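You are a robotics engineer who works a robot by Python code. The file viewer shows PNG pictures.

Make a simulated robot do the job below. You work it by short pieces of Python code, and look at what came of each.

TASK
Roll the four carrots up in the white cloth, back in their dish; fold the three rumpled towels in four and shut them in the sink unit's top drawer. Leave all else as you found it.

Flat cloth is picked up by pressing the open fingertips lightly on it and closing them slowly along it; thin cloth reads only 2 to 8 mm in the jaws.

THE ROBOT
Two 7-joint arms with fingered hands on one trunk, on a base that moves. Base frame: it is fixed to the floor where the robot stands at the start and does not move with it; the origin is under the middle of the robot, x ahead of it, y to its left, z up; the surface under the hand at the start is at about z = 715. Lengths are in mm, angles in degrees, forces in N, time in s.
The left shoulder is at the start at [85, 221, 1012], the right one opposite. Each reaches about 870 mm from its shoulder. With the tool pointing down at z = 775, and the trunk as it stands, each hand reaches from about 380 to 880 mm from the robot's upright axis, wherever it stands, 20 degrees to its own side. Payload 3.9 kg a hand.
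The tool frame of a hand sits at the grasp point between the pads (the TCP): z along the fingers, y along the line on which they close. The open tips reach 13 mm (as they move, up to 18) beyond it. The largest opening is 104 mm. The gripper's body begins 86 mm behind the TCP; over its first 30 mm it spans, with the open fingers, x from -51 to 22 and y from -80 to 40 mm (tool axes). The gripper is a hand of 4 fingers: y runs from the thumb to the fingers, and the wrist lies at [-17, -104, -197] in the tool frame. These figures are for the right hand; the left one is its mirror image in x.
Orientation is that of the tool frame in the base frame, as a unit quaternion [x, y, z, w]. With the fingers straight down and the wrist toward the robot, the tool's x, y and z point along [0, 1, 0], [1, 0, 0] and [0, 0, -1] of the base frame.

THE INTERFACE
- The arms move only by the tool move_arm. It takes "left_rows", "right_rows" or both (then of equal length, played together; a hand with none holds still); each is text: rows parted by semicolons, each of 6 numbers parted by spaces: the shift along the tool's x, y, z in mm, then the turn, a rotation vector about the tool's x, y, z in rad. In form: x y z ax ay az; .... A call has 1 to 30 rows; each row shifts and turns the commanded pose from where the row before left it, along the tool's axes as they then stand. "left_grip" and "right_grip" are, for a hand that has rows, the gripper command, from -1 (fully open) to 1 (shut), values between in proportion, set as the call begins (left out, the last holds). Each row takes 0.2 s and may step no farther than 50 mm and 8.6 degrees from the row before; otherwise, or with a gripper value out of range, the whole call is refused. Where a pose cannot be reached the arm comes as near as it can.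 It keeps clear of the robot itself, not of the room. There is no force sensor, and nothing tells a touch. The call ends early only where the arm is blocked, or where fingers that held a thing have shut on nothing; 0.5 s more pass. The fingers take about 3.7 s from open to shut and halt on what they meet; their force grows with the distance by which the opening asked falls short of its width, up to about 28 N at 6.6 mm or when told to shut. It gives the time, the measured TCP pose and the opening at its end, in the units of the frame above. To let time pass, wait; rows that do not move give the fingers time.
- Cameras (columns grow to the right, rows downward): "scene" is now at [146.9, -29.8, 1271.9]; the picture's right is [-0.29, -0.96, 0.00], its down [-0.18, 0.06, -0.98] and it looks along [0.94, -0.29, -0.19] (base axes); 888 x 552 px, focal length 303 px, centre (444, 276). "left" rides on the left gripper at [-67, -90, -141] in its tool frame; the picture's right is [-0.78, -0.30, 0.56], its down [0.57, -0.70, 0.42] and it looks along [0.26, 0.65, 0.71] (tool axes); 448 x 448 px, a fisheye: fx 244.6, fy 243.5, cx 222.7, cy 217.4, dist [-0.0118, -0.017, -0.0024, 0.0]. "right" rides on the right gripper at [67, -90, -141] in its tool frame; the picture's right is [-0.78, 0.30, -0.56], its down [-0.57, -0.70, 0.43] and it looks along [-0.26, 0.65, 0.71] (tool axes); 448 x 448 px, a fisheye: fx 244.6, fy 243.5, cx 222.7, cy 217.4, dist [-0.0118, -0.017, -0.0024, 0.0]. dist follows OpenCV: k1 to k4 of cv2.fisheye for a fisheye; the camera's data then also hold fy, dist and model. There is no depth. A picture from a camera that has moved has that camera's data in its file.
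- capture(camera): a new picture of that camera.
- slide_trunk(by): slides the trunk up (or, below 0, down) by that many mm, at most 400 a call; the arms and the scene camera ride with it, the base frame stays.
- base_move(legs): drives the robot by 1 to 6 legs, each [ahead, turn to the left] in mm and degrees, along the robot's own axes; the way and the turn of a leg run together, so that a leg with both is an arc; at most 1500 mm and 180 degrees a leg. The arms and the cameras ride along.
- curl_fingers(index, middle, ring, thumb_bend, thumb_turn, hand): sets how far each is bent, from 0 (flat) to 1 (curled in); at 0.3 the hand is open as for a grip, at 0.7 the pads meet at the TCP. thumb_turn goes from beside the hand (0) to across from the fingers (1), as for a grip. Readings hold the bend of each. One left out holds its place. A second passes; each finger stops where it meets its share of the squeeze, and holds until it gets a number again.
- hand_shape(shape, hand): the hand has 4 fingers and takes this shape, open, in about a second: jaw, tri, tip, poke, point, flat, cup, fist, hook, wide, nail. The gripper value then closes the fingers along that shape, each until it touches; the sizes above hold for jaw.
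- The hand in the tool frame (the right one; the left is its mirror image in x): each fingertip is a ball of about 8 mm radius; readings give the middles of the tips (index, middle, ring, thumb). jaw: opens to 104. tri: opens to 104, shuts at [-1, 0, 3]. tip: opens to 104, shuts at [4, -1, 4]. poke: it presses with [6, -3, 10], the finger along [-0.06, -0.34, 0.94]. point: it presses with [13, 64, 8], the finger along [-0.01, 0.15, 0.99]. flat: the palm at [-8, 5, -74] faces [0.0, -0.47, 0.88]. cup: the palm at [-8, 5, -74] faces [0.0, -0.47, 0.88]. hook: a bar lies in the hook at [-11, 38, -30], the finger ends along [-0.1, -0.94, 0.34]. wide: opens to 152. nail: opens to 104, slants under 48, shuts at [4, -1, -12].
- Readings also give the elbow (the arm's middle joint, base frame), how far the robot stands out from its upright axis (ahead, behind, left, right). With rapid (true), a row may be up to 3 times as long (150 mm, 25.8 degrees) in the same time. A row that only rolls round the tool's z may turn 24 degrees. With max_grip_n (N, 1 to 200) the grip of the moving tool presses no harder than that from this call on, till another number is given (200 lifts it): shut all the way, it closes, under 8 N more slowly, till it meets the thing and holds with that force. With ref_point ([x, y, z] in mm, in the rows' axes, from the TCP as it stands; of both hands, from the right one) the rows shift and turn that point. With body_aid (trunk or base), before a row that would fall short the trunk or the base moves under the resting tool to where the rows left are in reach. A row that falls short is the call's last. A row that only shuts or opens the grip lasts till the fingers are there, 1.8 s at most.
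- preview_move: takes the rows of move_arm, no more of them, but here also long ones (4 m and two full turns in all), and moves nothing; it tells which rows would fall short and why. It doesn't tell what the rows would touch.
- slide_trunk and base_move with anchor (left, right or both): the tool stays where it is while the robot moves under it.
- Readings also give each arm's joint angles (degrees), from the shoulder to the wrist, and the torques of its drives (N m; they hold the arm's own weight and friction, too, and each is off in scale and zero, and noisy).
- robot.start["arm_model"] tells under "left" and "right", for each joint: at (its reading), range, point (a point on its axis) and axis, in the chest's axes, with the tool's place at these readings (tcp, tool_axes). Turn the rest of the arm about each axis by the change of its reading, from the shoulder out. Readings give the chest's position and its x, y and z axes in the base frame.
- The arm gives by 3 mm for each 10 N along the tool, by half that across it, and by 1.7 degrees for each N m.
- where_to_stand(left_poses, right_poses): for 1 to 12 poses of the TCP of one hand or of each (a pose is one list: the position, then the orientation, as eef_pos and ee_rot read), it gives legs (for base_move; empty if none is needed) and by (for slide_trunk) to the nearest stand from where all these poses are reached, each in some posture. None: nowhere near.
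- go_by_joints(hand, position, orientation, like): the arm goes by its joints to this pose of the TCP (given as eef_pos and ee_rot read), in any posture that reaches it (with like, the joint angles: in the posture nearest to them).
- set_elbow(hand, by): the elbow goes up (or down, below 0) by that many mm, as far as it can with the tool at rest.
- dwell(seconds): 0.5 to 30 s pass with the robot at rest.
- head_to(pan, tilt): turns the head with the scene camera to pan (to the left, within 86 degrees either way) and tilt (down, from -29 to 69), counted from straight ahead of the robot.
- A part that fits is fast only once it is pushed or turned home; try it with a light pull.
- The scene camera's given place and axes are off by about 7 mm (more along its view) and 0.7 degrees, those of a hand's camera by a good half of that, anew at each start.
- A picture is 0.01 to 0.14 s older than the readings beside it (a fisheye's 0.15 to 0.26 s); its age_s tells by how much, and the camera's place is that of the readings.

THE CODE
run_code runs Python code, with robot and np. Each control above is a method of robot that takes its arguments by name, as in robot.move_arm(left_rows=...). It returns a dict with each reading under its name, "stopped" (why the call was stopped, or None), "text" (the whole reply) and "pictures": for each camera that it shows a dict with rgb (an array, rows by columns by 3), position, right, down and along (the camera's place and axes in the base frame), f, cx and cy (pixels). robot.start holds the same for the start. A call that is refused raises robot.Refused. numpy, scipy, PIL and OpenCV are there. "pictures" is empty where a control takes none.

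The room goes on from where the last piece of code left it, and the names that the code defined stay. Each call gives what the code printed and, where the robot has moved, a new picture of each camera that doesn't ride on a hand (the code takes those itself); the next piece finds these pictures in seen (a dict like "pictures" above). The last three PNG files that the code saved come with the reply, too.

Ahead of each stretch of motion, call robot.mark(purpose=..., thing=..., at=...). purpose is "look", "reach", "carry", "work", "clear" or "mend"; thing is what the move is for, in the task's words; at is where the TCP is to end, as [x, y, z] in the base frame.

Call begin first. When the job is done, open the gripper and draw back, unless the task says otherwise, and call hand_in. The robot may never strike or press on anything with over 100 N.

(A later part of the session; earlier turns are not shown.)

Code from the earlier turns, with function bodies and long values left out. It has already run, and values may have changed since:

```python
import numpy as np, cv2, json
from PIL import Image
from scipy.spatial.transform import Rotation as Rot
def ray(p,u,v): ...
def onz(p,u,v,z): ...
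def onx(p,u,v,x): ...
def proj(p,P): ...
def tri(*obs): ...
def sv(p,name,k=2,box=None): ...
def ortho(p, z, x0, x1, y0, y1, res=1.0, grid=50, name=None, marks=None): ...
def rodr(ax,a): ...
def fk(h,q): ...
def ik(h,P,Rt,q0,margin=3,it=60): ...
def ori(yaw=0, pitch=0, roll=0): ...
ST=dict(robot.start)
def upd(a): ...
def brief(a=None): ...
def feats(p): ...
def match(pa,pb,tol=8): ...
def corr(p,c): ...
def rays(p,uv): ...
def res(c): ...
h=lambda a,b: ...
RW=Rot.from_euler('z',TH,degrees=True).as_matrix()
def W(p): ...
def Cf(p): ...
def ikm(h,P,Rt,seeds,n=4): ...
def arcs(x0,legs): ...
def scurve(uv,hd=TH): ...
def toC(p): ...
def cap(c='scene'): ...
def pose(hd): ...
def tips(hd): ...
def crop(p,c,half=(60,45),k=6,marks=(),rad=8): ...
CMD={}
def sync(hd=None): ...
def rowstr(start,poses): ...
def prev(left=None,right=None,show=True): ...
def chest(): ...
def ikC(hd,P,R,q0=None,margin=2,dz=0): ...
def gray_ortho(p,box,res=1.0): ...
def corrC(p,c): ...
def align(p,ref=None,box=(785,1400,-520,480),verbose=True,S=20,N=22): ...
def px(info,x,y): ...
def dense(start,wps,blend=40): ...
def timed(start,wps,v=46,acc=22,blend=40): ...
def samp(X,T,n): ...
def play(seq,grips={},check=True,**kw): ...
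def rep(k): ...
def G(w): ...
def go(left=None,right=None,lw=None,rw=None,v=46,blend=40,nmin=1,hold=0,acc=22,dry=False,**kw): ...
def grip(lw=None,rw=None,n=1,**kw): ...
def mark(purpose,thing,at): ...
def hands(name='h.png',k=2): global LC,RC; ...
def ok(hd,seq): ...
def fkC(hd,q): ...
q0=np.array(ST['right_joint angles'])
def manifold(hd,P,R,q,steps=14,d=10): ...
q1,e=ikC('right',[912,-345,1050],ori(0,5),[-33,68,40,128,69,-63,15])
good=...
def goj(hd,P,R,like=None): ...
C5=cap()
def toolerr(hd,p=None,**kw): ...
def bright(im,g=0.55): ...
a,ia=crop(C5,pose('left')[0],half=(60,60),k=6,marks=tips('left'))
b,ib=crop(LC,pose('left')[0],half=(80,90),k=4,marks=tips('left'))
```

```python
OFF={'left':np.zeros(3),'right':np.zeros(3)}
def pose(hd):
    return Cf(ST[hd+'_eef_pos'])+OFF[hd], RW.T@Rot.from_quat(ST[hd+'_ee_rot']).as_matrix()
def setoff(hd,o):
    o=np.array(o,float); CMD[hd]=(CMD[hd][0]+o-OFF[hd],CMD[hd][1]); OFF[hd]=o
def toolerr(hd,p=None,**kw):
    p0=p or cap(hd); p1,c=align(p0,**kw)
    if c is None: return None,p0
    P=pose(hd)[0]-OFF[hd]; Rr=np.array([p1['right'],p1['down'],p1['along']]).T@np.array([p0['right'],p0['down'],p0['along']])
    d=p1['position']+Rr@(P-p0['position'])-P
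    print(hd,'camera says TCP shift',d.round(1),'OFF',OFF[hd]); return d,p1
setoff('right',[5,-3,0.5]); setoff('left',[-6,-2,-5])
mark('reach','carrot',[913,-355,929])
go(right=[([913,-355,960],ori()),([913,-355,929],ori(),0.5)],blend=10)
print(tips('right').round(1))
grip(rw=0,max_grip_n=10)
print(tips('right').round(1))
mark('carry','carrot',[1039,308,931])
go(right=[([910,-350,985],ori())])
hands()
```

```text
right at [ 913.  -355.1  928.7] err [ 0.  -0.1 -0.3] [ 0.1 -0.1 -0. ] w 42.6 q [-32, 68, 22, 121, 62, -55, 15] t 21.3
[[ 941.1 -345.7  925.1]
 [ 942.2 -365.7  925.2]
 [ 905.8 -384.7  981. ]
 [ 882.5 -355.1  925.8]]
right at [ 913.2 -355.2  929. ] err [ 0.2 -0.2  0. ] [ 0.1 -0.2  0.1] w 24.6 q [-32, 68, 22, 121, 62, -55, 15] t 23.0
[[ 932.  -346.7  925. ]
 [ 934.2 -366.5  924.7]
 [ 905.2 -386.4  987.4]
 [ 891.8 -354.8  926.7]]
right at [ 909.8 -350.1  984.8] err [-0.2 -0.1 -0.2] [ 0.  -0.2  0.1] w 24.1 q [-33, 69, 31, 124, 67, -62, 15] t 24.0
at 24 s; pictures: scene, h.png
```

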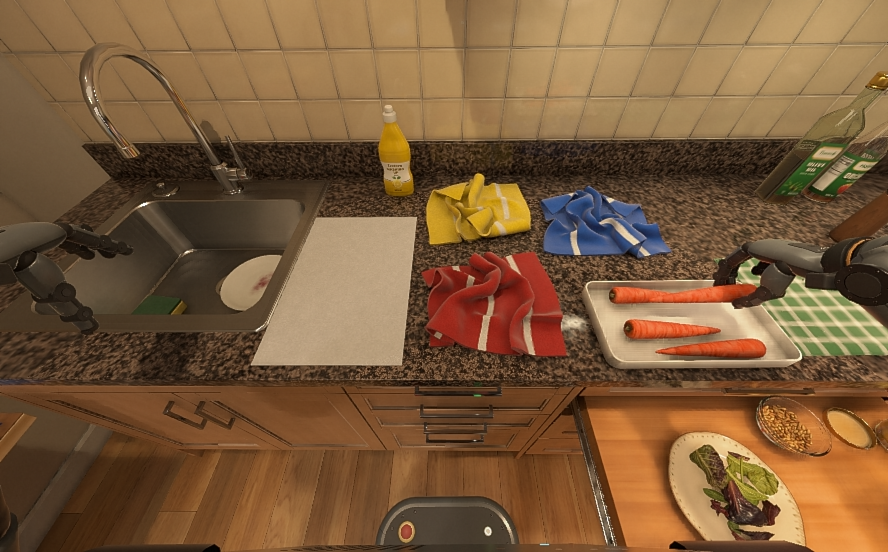

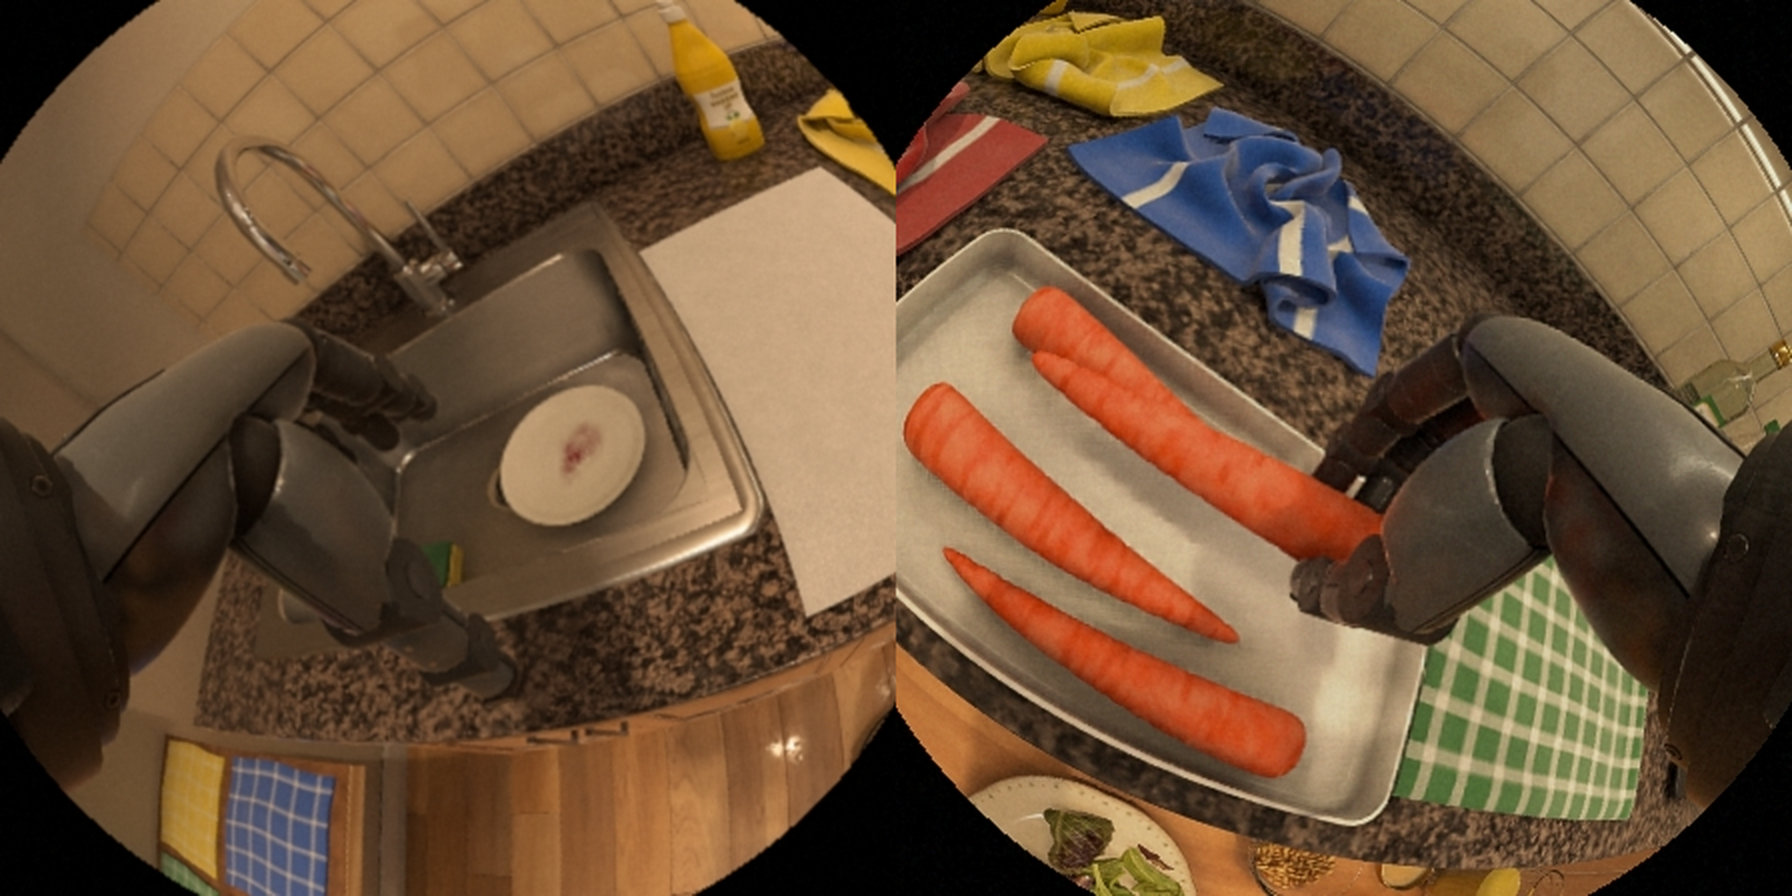

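```python
def sim(hd,seq,every=3):
    q=np.array(ST[hd+'_joint angles'])
    for i,(P,R) in enumerate(seq):
        q,e=ikC(hd,P-OFF[hd],R,q)
        if i%every==0 or i==len(seq)-1: print(hd,P.round(),q.round().astype(int),round(e,1),'elb',fkC(hd,q)[2][3].round())
wp=[([930,-250,1015],ori()),([1020,200,1015],ori()),([1030,301,975],ori()),([1030,301,945],ori())]
s_=go(right=wp,dry=True); sim('right',s_['right'])
```

```text
17 rows: ['every row is in reach', 'right fingertips at the last pose, as now bent (base frame): [[1069.0, 211.0, 940.0], [1068.0, 192.0, 940.0], [1042.0, 175.0, 1008.0], [1027.0, 206.0, 941.0]]']
right [ 913. -337.  989.] [-32  70  31 126  66 -62  18] 0.4 elb [ 454. -359. 1133.]
right [ 937. -215. 1015.] [-20  82  17 137  59 -65  44] 0.3 elb [ 509. -373. 1171.]
right [ 964.  -79. 1015.] [ 27  81 -31 140  48 -75  67] 0.1 elb [ 627. -358. 1172.]
right [ 991.   56. 1015.] [ 50  53 -52 130  38 -93  75] 0.1 elb [ 746. -268. 1118.]
right [1018.  191. 1014.] [ 64  30 -62 109  35 -96  81] 0.0 elb [ 812. -147. 1120.]
right [1030.  300.  959.] [ 70  11 -70  85  32 -89  85] 0.0 elb [ 817.  -46. 1117.]
right [1030.  301.  945.] [ 69  10 -71  84  31 -87  86] 0.2 elb [ 815.  -46. 1112.]
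at 24 s; pictures: scene
```

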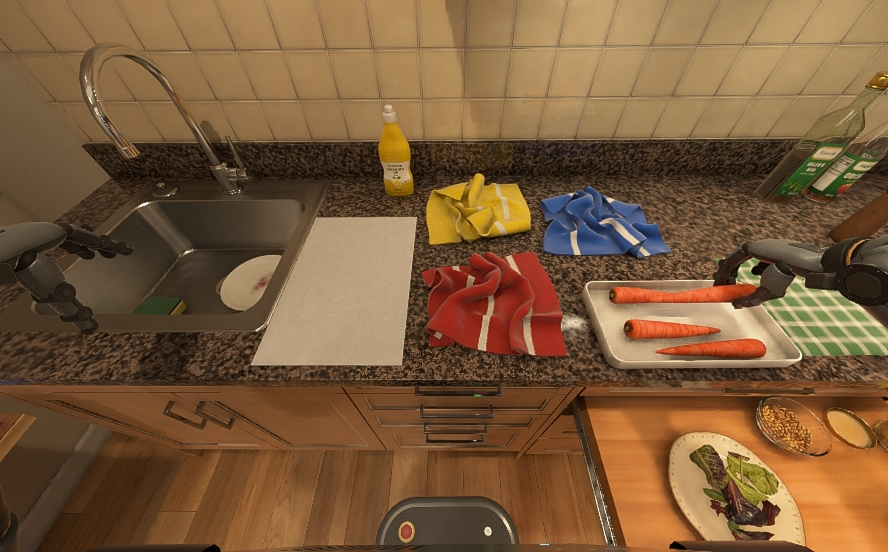

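```python
mark('carry','carrot',[1030,301,928])
go(right=wp)
print(Cf(ST['right_elbow']))
hands()
dr,RA=toolerr('right',RC)
C=cap(); ortho(C,941,900,1150,180,520,0.4,25,'o.png');
```

```text
right at [1029.9  300.9  944.9] err [-0.1 -0.1 -0.1] [-0.1 -0.2 -0.1] w 24.1 q [69, 10, -71, 84, 30, -88, 86] t 27.9
[ 813.98251769  -44.18665967 1110.        ]
n 83 med 0.05 c [ 0.18 -0.81 -0.02  1.48  2.38  0.34]
right camera says TCP shift [3.5 2.8 1.4] OFF [ 5.  -3.   0.5]
at 28 s; pictures: scene, h.png, o.png
```

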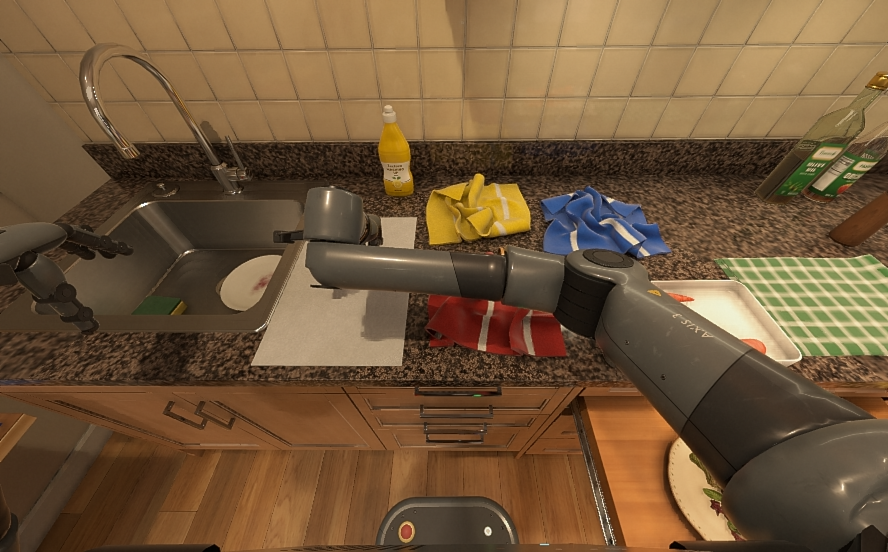

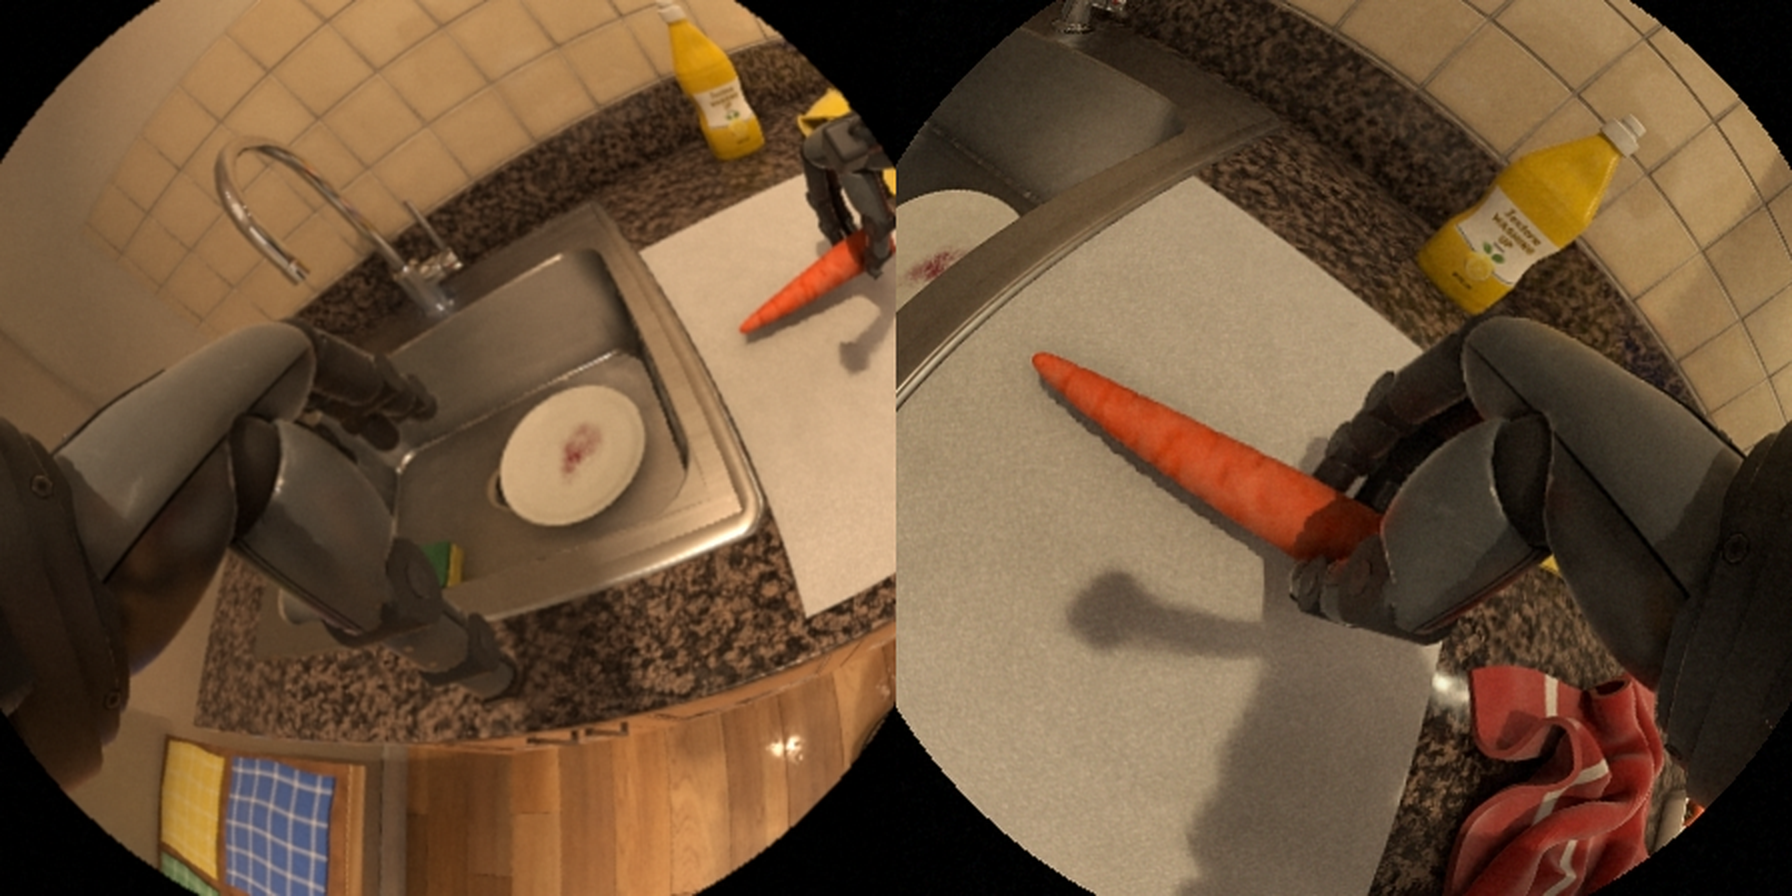

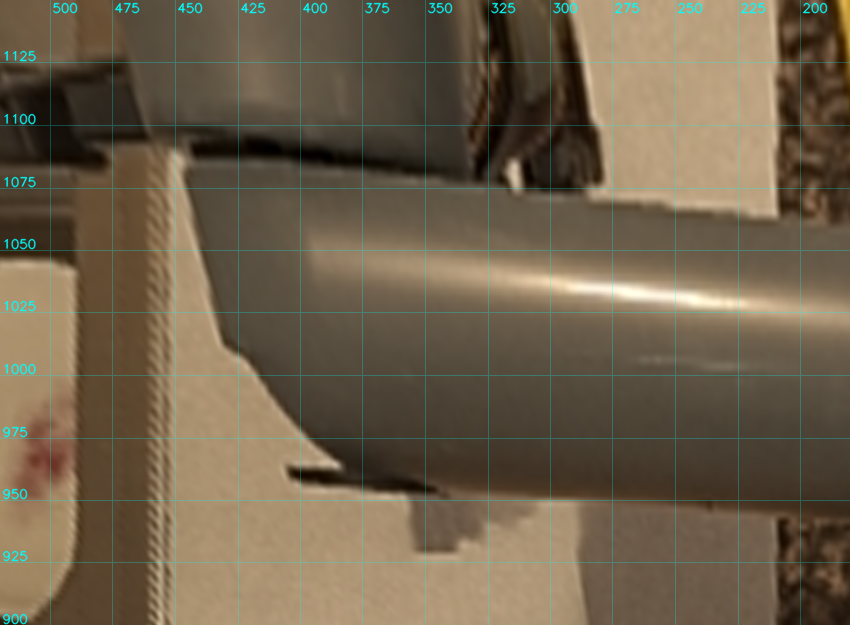

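```python
X,e=tri((LC,*h(745,328)),(RC,*h(1040-896,360))); X=onz(RC,*h(1040-896,360),931)+[3,3,0]; print(X)
setoff('right',[3.5,2.8,1.2]); P=pose('right')[0]; yw=np.degrees(np.arctan2(X[0]-P[0],X[1]-P[1])); print(P,yw)
yw=float(np.clip(yw,-6,6))
go(right=[([1030,301,927.5],ori(yw),0.5)])
mark('clear','carrot',[1030,301,990])
grip(rw=42)
setoff('right',[5,-2,0.5])
mark('reach','carrot',[871,-228,975])
P=CMD['right'][0]
go(right=[(P+[0,0,55],ori(yw)),([990,170,1020],ori()),([890,-150,1020],ori()),([872,-226,975],ori())],rw=44)
hands(); C=cap()
dr,RA=toolerr('right',RC)
a=ortho(C,922,900,1150,180,520,0.4,25); b=ortho(RA,926,770,1020,-480,-120,0.4,25); Image.fromarray(np.hstack([a,b])).save('o.png')
```

```text
[1020.80730749  432.94628085  931.        ]
[1028.38794371  306.73039145  945.6       ] -3.4371054751211063
right at [1030.2  300.8  927.1] err [ 0.2 -0.2 -0.4] [-0.2 -0.2  0. ] w 24.1 q [67, 9, -72, 83, 28, -88, 88] t 28.7
right at [1030.1  300.9  927.6] err [ 0.1 -0.1  0.1] [-0.2 -0.2  0.2] w 41.0 q [67, 9, -72, 83, 28, -88, 88] t 30.2
NOT MOVED: right hand would fall short: row 13 (row 13: joint 4, 6 at its end (1 is at the shoulder); short by 22.0 mm and 0.0 degrees; another posture of the arm reaches the last pose; with body_aid the robot looks for a place from which the rows are in reach)
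right fingertips at the last pose, as now bent (base frame): [[872.0, -300.0, 970.0], [870.0, -320.0, 970.0], [832.0, -336.0, 1028.0], [812.0, -304.0, 971.0]]
Traceback (most recent call last):
  File "code27", line 11, in <module>
    go(right=[(P+[0,0,55],ori(yw)),([990,170,1020],ori()),([890,-150,1020],ori()),([872,-226,975],ori())],rw=44)
    ~~^^^^^^^^^^^^^^^^^^^^^^^^^^^^^^^^^^^^^^^^^^^^^^^^^^^^^^^^^^^^^^^^^^^^^^^^^^^^^^^^^^^^^^^^^^^^^^^^^^^^^^^^^^
  File "code18", line 62, in go
    return play(seq,{'left':None if lw is None else G(lw),'right':None if rw is None else G(rw)},**kw)
  File "code18", line 38, in play
    print('NOT MOVED:',t); raise RuntimeError('preview')
                           ^^^^^^^^^^^^^^^^^^^^^^^^^^^^^
RuntimeError: preview
at 30 s; pictures: scene
```

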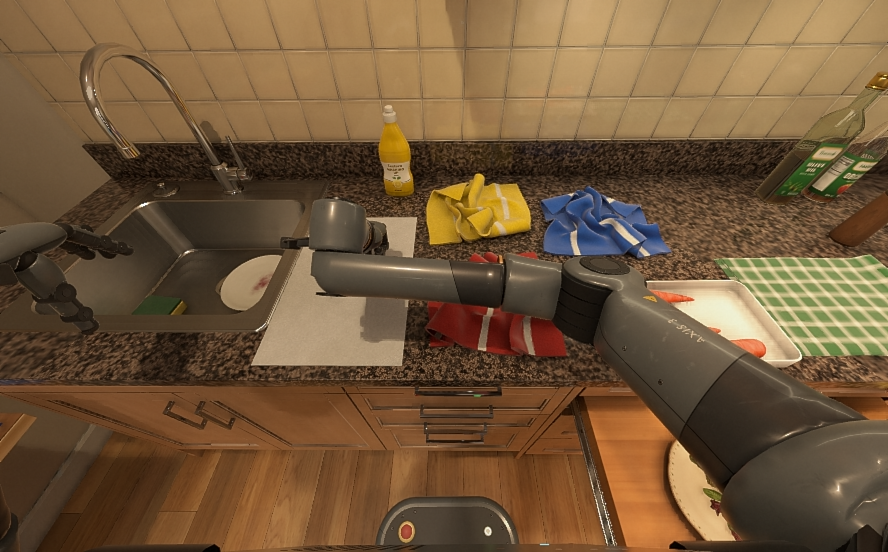

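```python
P=CMD['right'][0]
wp=[(P+[0,0,55],ori(yw)),([1000,170,1015],ori()),([950,-120,1010],ori()),([872,-226,970],ori())]
s_=go(right=wp,dry=True); sim('right',s_['right'])
go(right=wp,rw=44)
hands(); C=cap()
dr,RA=toolerr('right',RC)
a=ortho(C,922,900,1150,180,520,0.4,25); b=ortho(RA,926,770,1020,-480,-120,0.4,25); Image.fromarray(np.hstack([a,b])).save('o.png')
```

```text
16 rows: ['every row is in reach', 'right fingertips at the last pose, as now bent (base frame): [[871.0, -300.0, 966.0], [869.0, -320.0, 966.0], [832.0, -335.0, 1024.0], [812.0, -303.0, 967.0]]']
right [1032.  296.  940.] [ 68  10 -71  84  29 -89  88] 0.2 elb [ 812.  -44. 1105.]
right [1012.  217. 1003.] [ 64  25 -63 106  33 -98  83] 0.0 elb [ 814. -123. 1112.]
right [ 986.   90. 1014.] [ 52  47 -54 127  35 -96  77] 0.0 elb [ 764. -240. 1107.]
right [ 964.  -38. 1011.] [ 33  71 -38 140  43 -83  69] 0.1 elb [ 661. -338. 1139.]
right [ 922. -158.  996.] [-35 101  21 142  52 -51  66] 0.4 elb [ 531. -369. 1265.]
right [ 872. -226.  970.] [-64  87  41 142  52 -45  50] 5.5 elb [ 448. -365. 1245.]
right at [ 871.7 -225.8  970.6] err [-0.3  0.2  0.6] [ 0.2 -0.1  0.2] w 42.6 q [-58, 83, 37, 144, 50, -48, 48] t 34.4
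n 131 med 0.12 c [-0.03 -1.26 -0.22  1.84 -3.26 -0.86]
right camera says TCP shift [ 4.7 -3.7  1.2] OFF [ 5.  -2.   0.5]
at 34 s; pictures: scene, h.png, o.png
```

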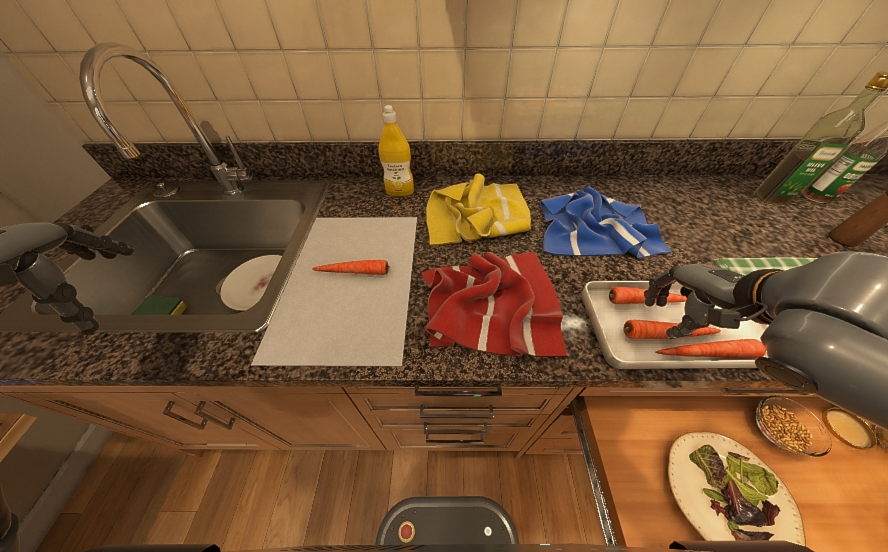

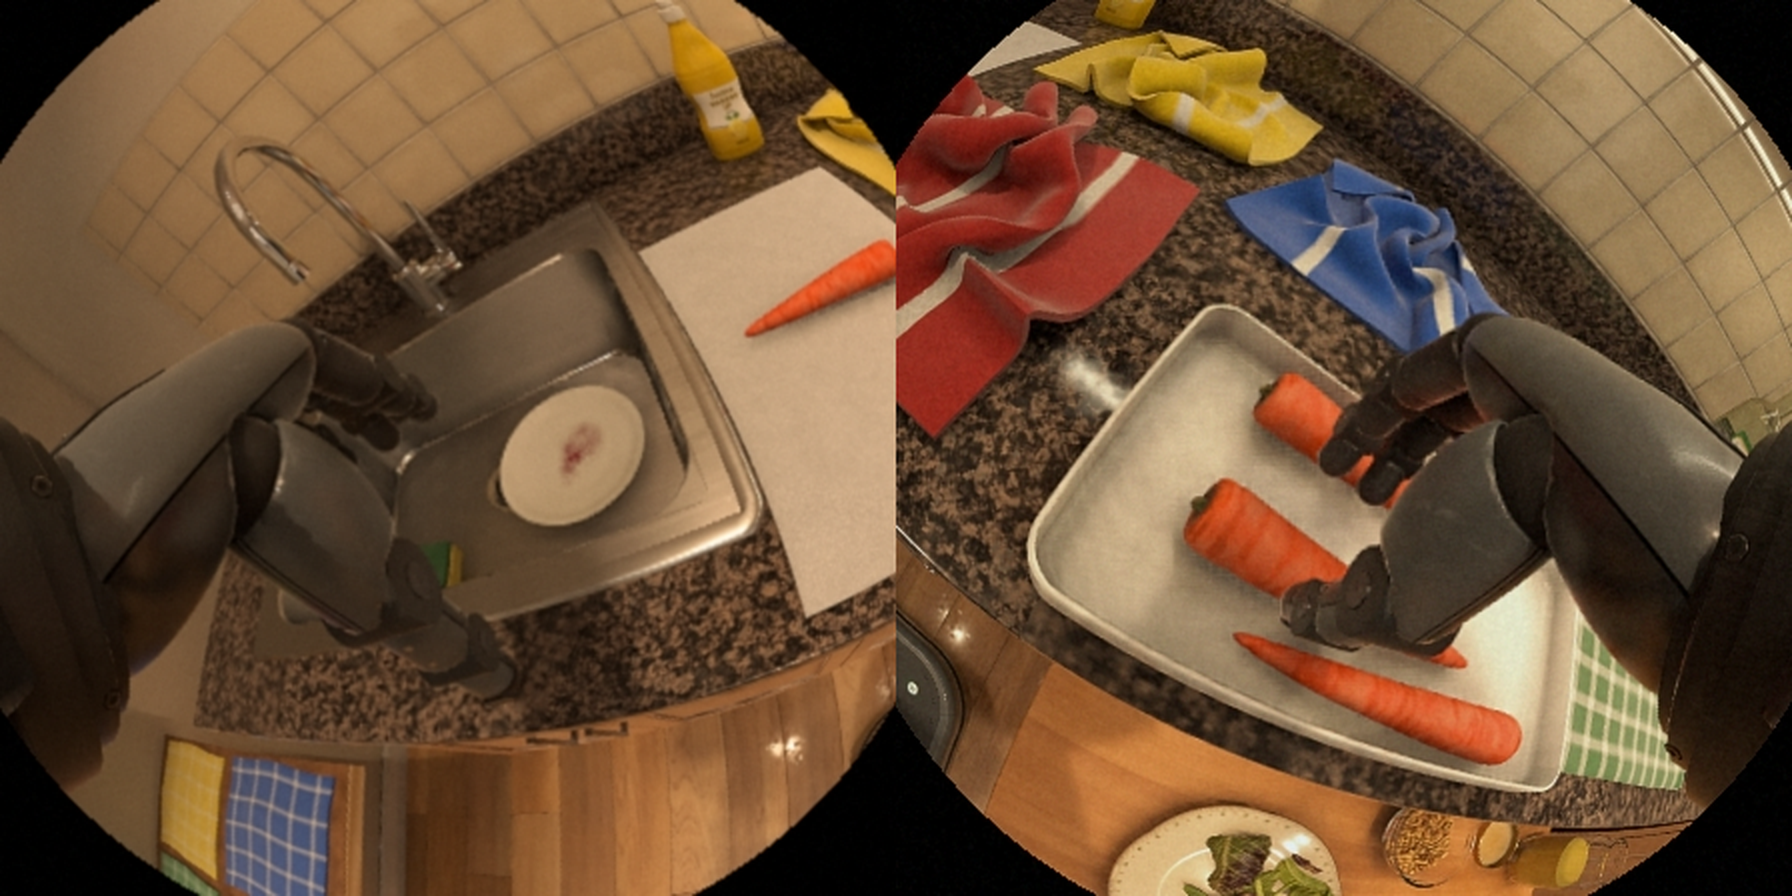

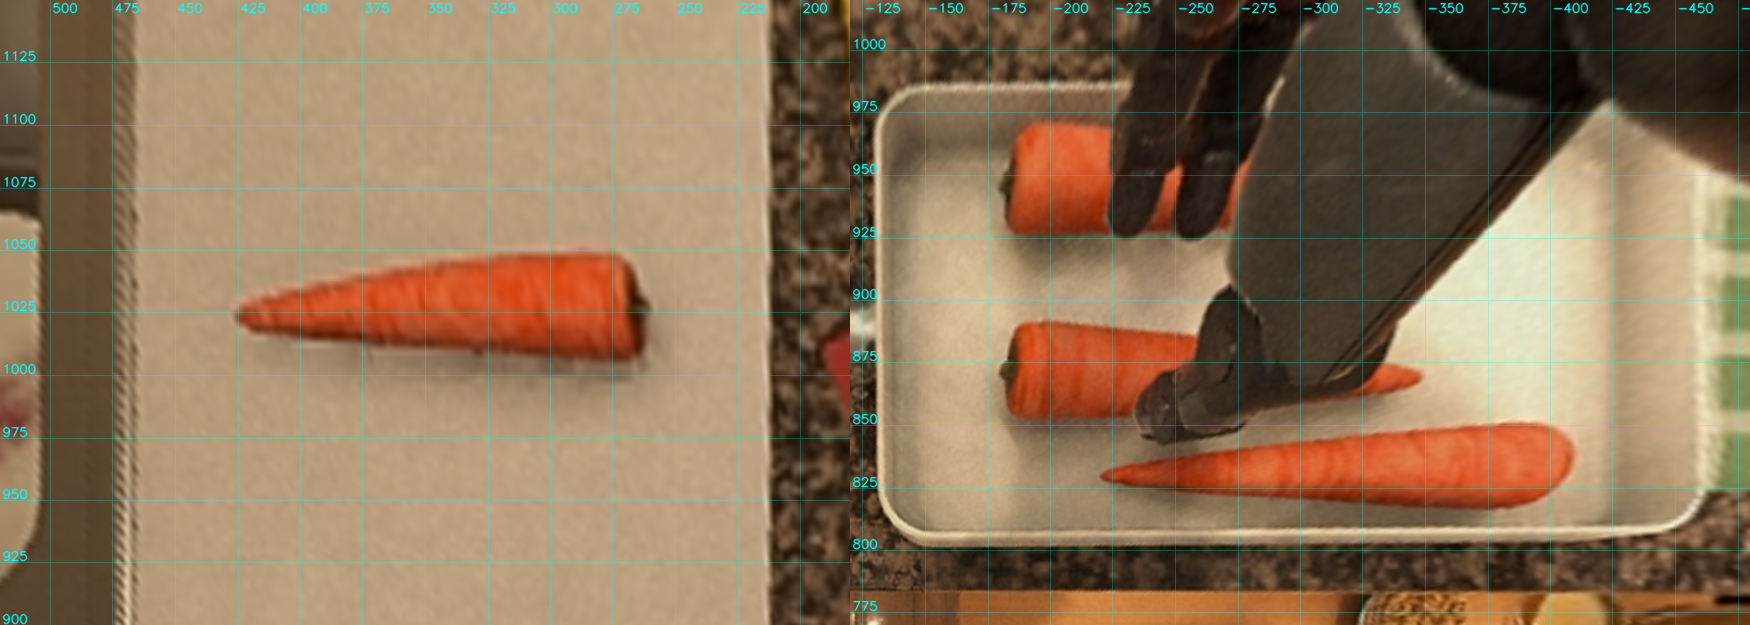

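```python
mark('reach','carrot',[873,-238,931])
go(right=[([873,-238,955],ori()),([873,-238,931],ori(),0.5)],blend=10)
grip(rw=0,max_grip_n=10)
mark('carry','carrot',[999,373,934])
wp=[([876,-238,970],ori()),([950,-130,1012],ori(0,5)),([990,200,1015],ori(0,20)),([997,373,985],ori(0,25)),([997,373,955],ori(0,25))]
go(right=wp)
hands()
dr,RA=toolerr('right',RC)
ortho(RA,945,900,1150,180,520,0.4,25,'o.png');
```

```text
right at [ 872.4 -238.3  931.5] err [-0.6 -0.3  0.5] [0.2 0.  0.2] w 42.6 q [-51, 80, 24, 140, 44, -46, 46] t 35.6
right at [ 872.6 -238.2  931.3] err [-0.4 -0.2  0.3] [0.3 0.  0.2] w 22.5 q [-51, 80, 24, 140, 44, -46, 46] t 37.1
right at [997.  372.5 955.3] err [-0.  -0.5  0.3] [ 0.2 -0.1 -0.1] w 22.1 q [68, -2, -83, 80, 4, -92, 100] t 41.9
n 57 med 0.08 c [ 0.19 -0.89  0.05  1.51  2.49  0.74]
right camera says TCP shift [2.9 2.9 2.7] OFF [ 5.  -2.   0.5]
at 42 s; pictures: scene, h.png, o.png
```

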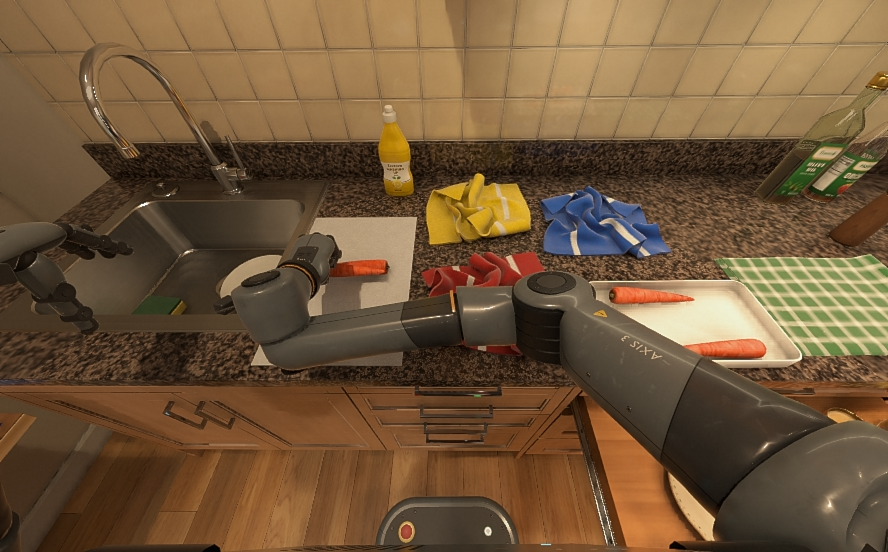

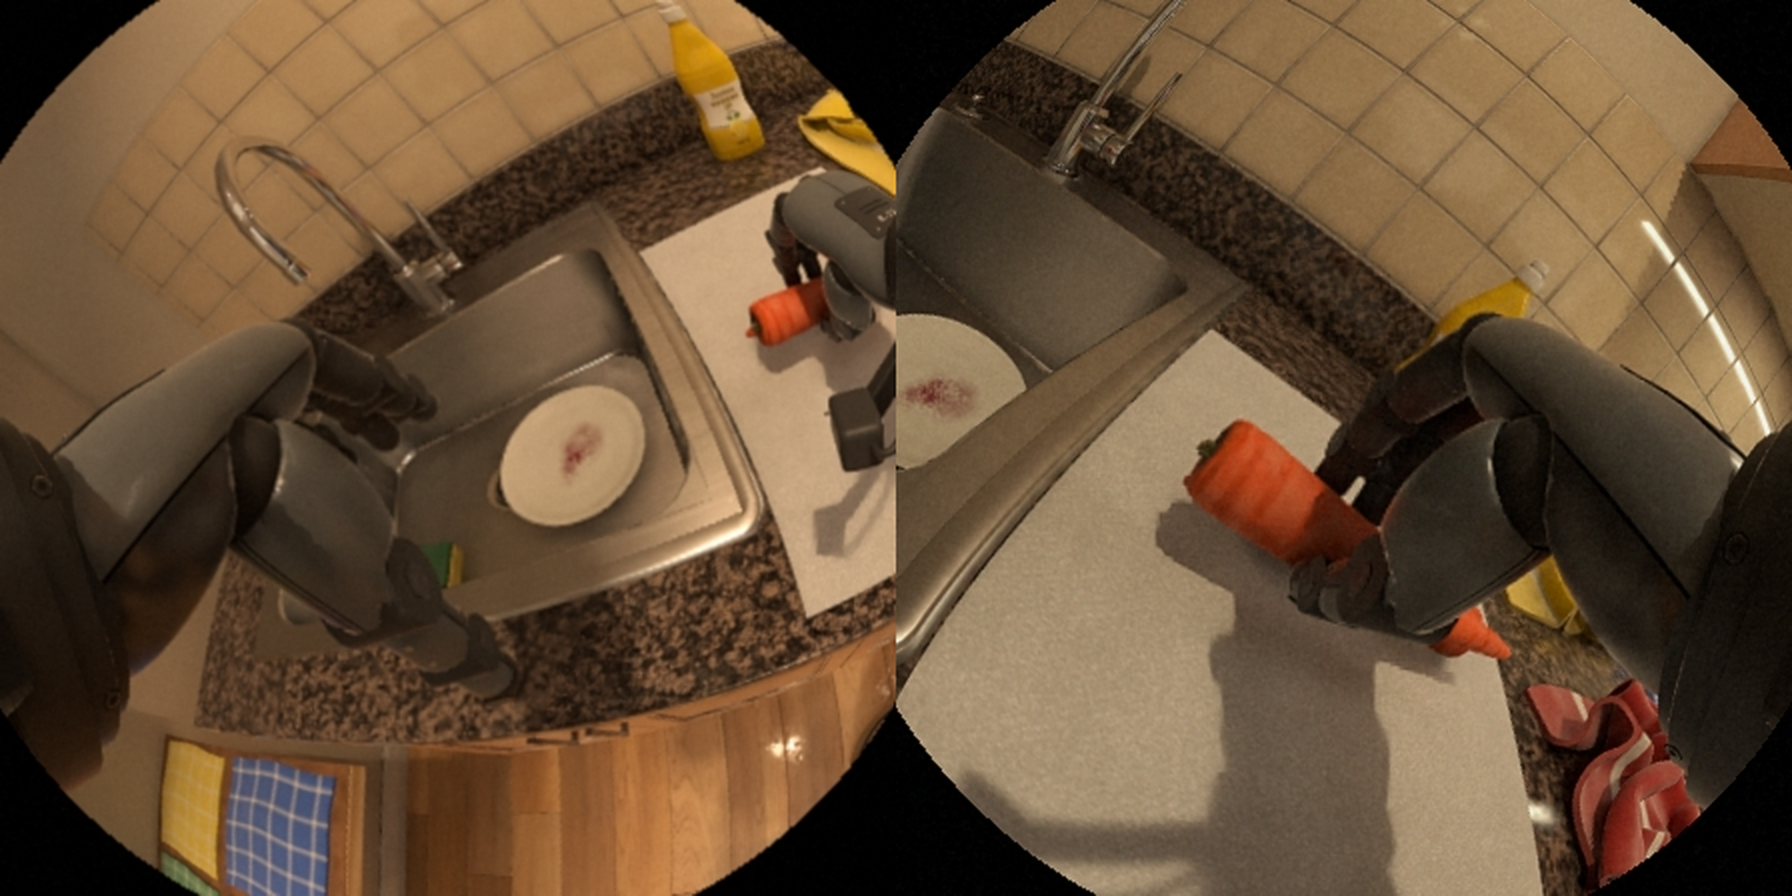

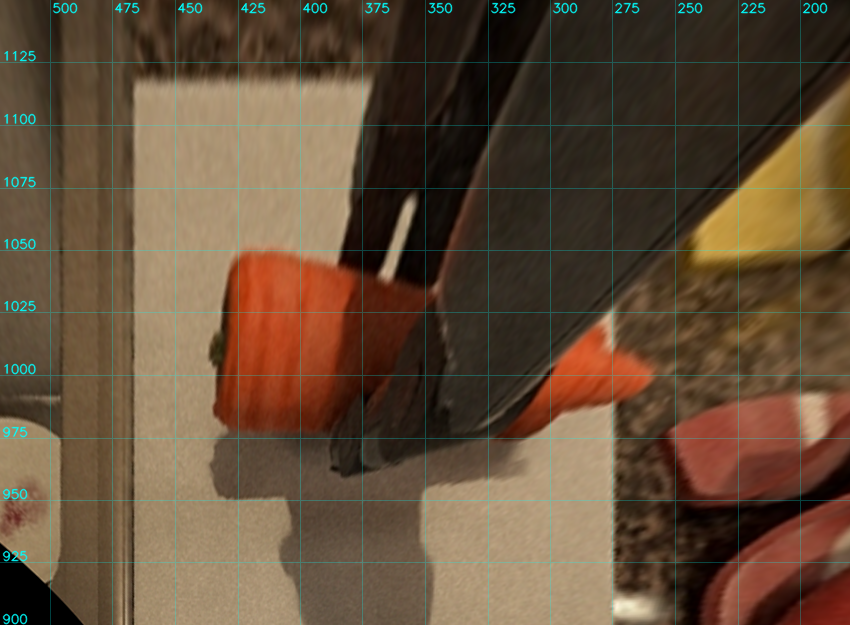

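```python
setoff('right',[3,2.8,2])
go(right=[([999,373,934],ori(0,25),0.5)])
mark('clear','carrot',[985,373,990])
grip(rw=38)
print(tips('right').round(1))
setoff('right',[5,-3.5,1])
def tcp_for(tipP,R,tipT): return np.asarray(tipP,float)-R@np.asarray(tipT,float)
Rr=ori(0,-10); TT=[0,-30.5,2.9]
mark('reach','carrot',tcp_for([815,-343,970],Rr,TT))
P=CMD['right'][0]
wp=[(P+[-8,0,55],ori(0,22)),([990,170,1015],ori(0,10)),([950,-150,1010],ori(0,-5)),([870,-320,1000],Rr),(tcp_for([815,-343,965],Rr,TT),Rr)]
go(right=wp,rw=42)
hands(); C=cap()
dr,RA=toolerr('right',RC)
a=ortho(C,922,900,1150,180,520,0.4,25); b=ortho(RA,926,770,1020,-480,-120,0.4,25); Image.fromarray(np.hstack([a,b])).save('o.png')
```

```text
right at [998.7 372.7 934.3] err [-0.3 -0.3  0.3] [ 0.3 -0.1 -0.1] w 22.0 q [66, -2, -85, 78, 2, -89, 101] t 42.7
right at [998.6 373.1 934.2] err [-0.4  0.1  0.2] [ 0.2 -0.  -0. ] w 37.0 q [66, -2, -85, 78, 2, -89, 101] t 44.0
[[1025.1  382.6  942.2]
 [1024.6  362.2  942.2]
 [ 968.6  343.1  981.3]
 [ 974.4  373.3  919.4]]
right at [ 845.3 -342.8  962.7] err [-0.2  0.2  0.1] [0.  0.1 0. ] w 40.5 q [-36, 63, 35, 129, 68, -74, 13] t 48.6
n 160 med 0.06 c [-0.22 -1.23 -0.4   1.18 -2.84 -1.86]
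right camera says TCP shift [ 4.  -3.9 -0.2] OFF [ 5.  -3.5  1. ]
at 49 s; pictures: scene, h.png, o.png
```

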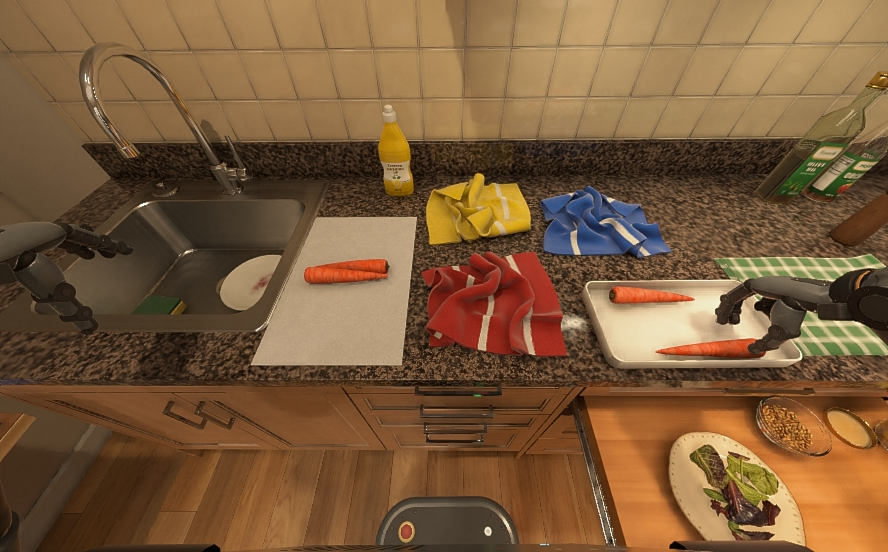

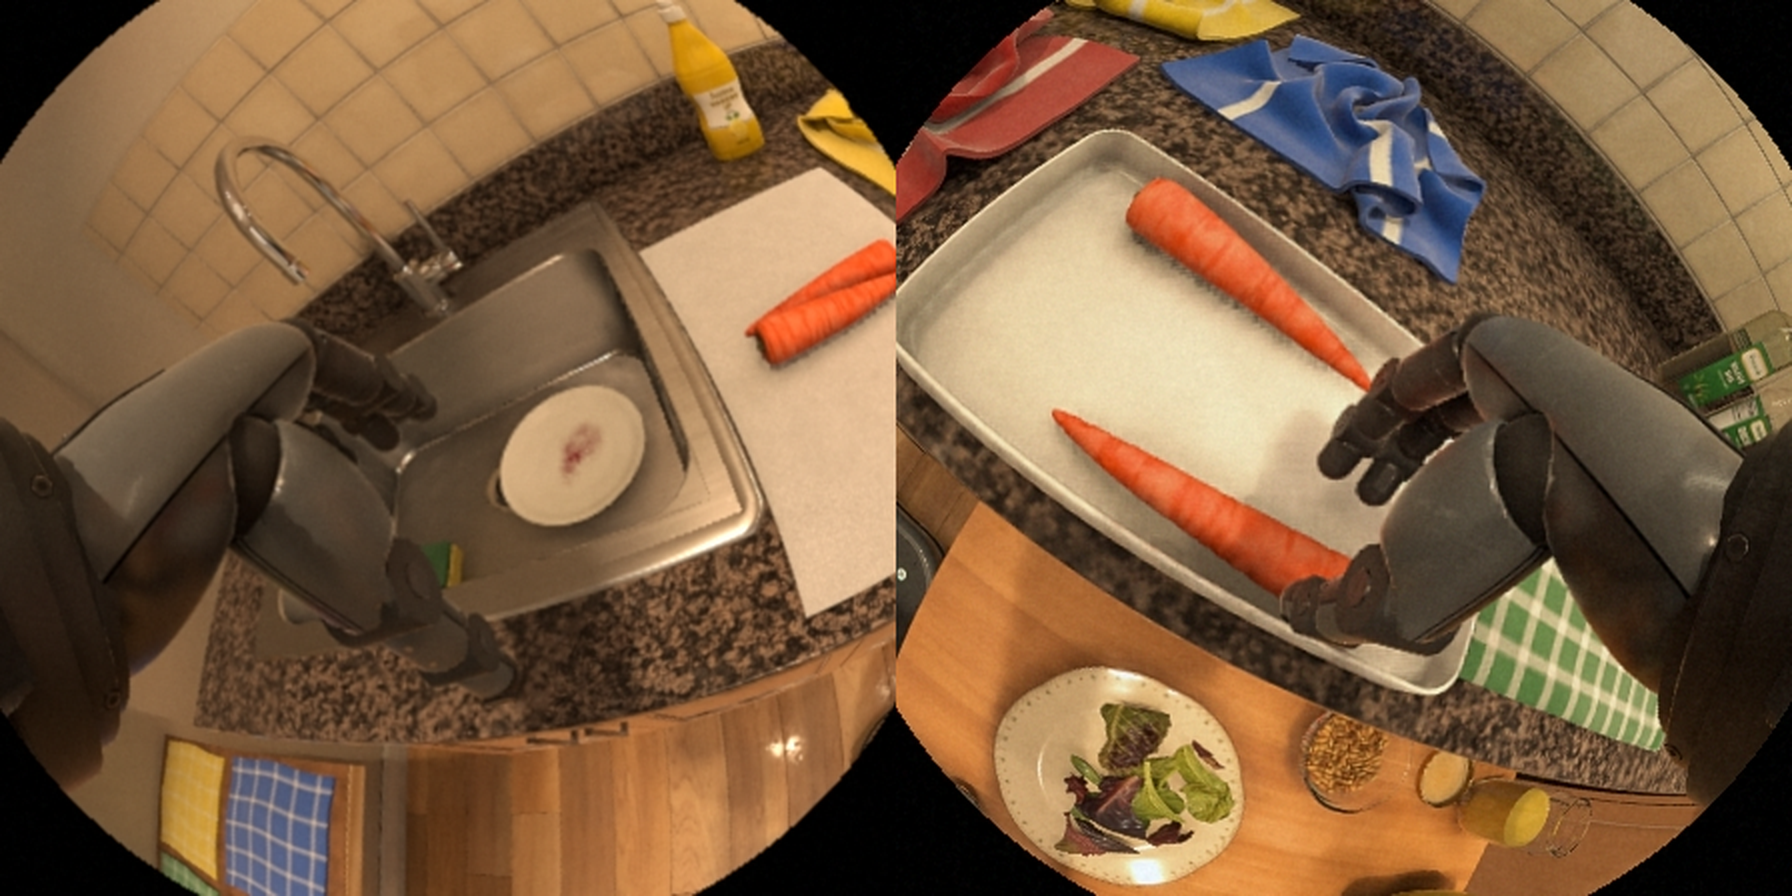

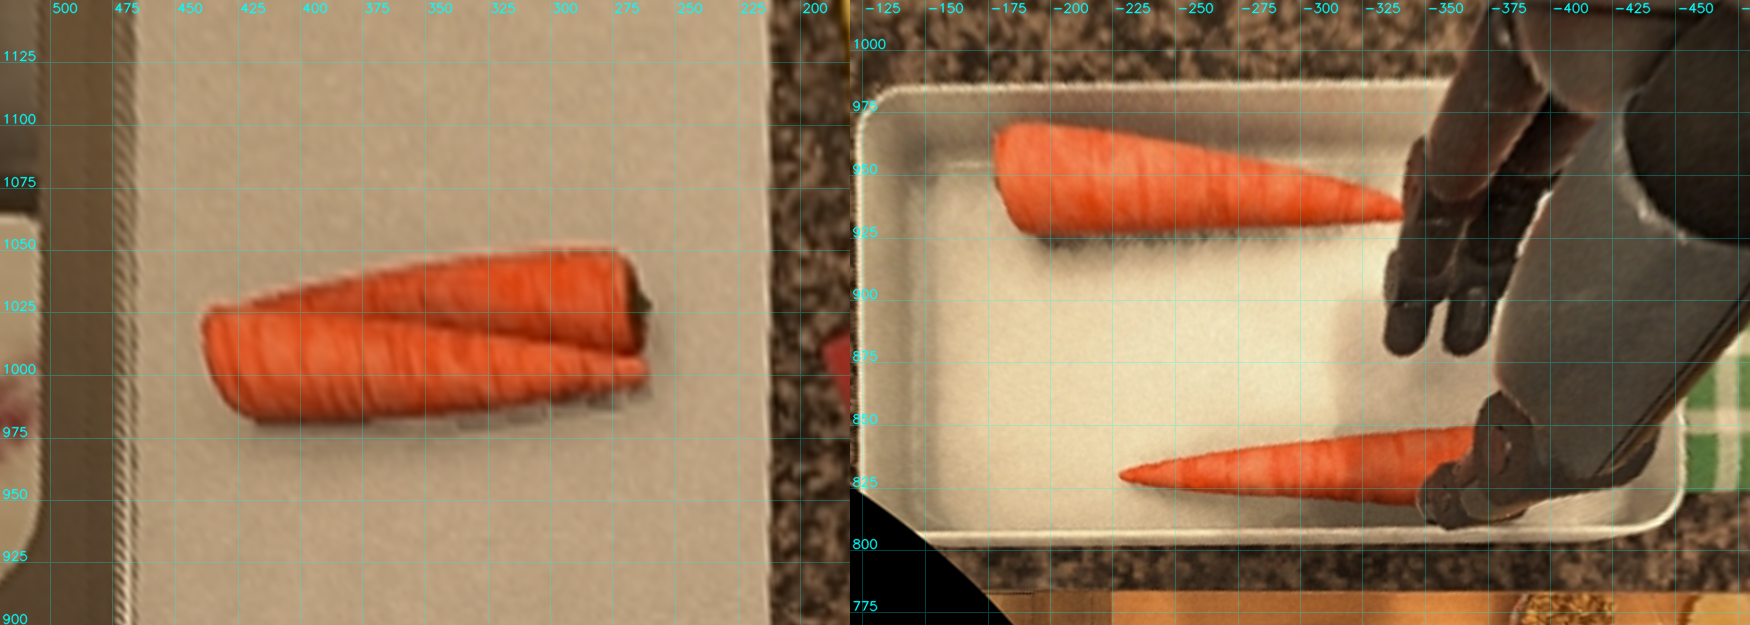

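```python
setoff('right',[4,-3.9,0]); TT=ST['right_fingertips'][3]
mark('reach','carrot',tcp_for([826,-343,931],Rr,TT))
go(right=[(tcp_for([816,-343,946],Rr,TT),Rr,0.5),(tcp_for([823,-343,938],Rr,TT),Rr,0.2),(tcp_for([826,-343,931],Rr,TT),Rr,0.2)],blend=4)
print(tips('right').round(1))
grip(rw=0,max_grip_n=10)
print(tips('right').round(1))
mark('carry','carrot',[974,312,934])
P=CMD['right'][0]
go(right=[(P+[3,0,50],Rr)])
hands()
```

```text
right at [ 854.5 -342.9  930.2] err [-0.8 -0.1  0.8] [0.  0.1 0. ] w 41.2 q [-35, 64, 28, 127, 64, -70, 14] t 49.9
[[ 882.5 -333.6  921.2]
 [ 882.4 -354.6  920.9]
 [ 857.4 -373.2  984.7]
 [ 825.2 -343.2  931.8]]
right at [ 854.7 -342.9  930.3] err [-0.6 -0.1  0.9] [0.  0.1 0. ] w 17.9 q [-35, 64, 28, 127, 64, -69, 14] t 52.0
[[ 864.1 -334.3  924.8]
 [ 865.8 -354.1  924. ]
 [ 857.5 -372.8  989.5]
 [ 828.9 -343.   931.1]]
right at [ 857.9 -343.2  980. ] err [-0.4 -0.4  0.6] [0.  0.1 0. ] w 16.2 q [-34, 66, 35, 128, 70, -76, 14] t 53.0
at 53 s; pictures: scene, h.png
```

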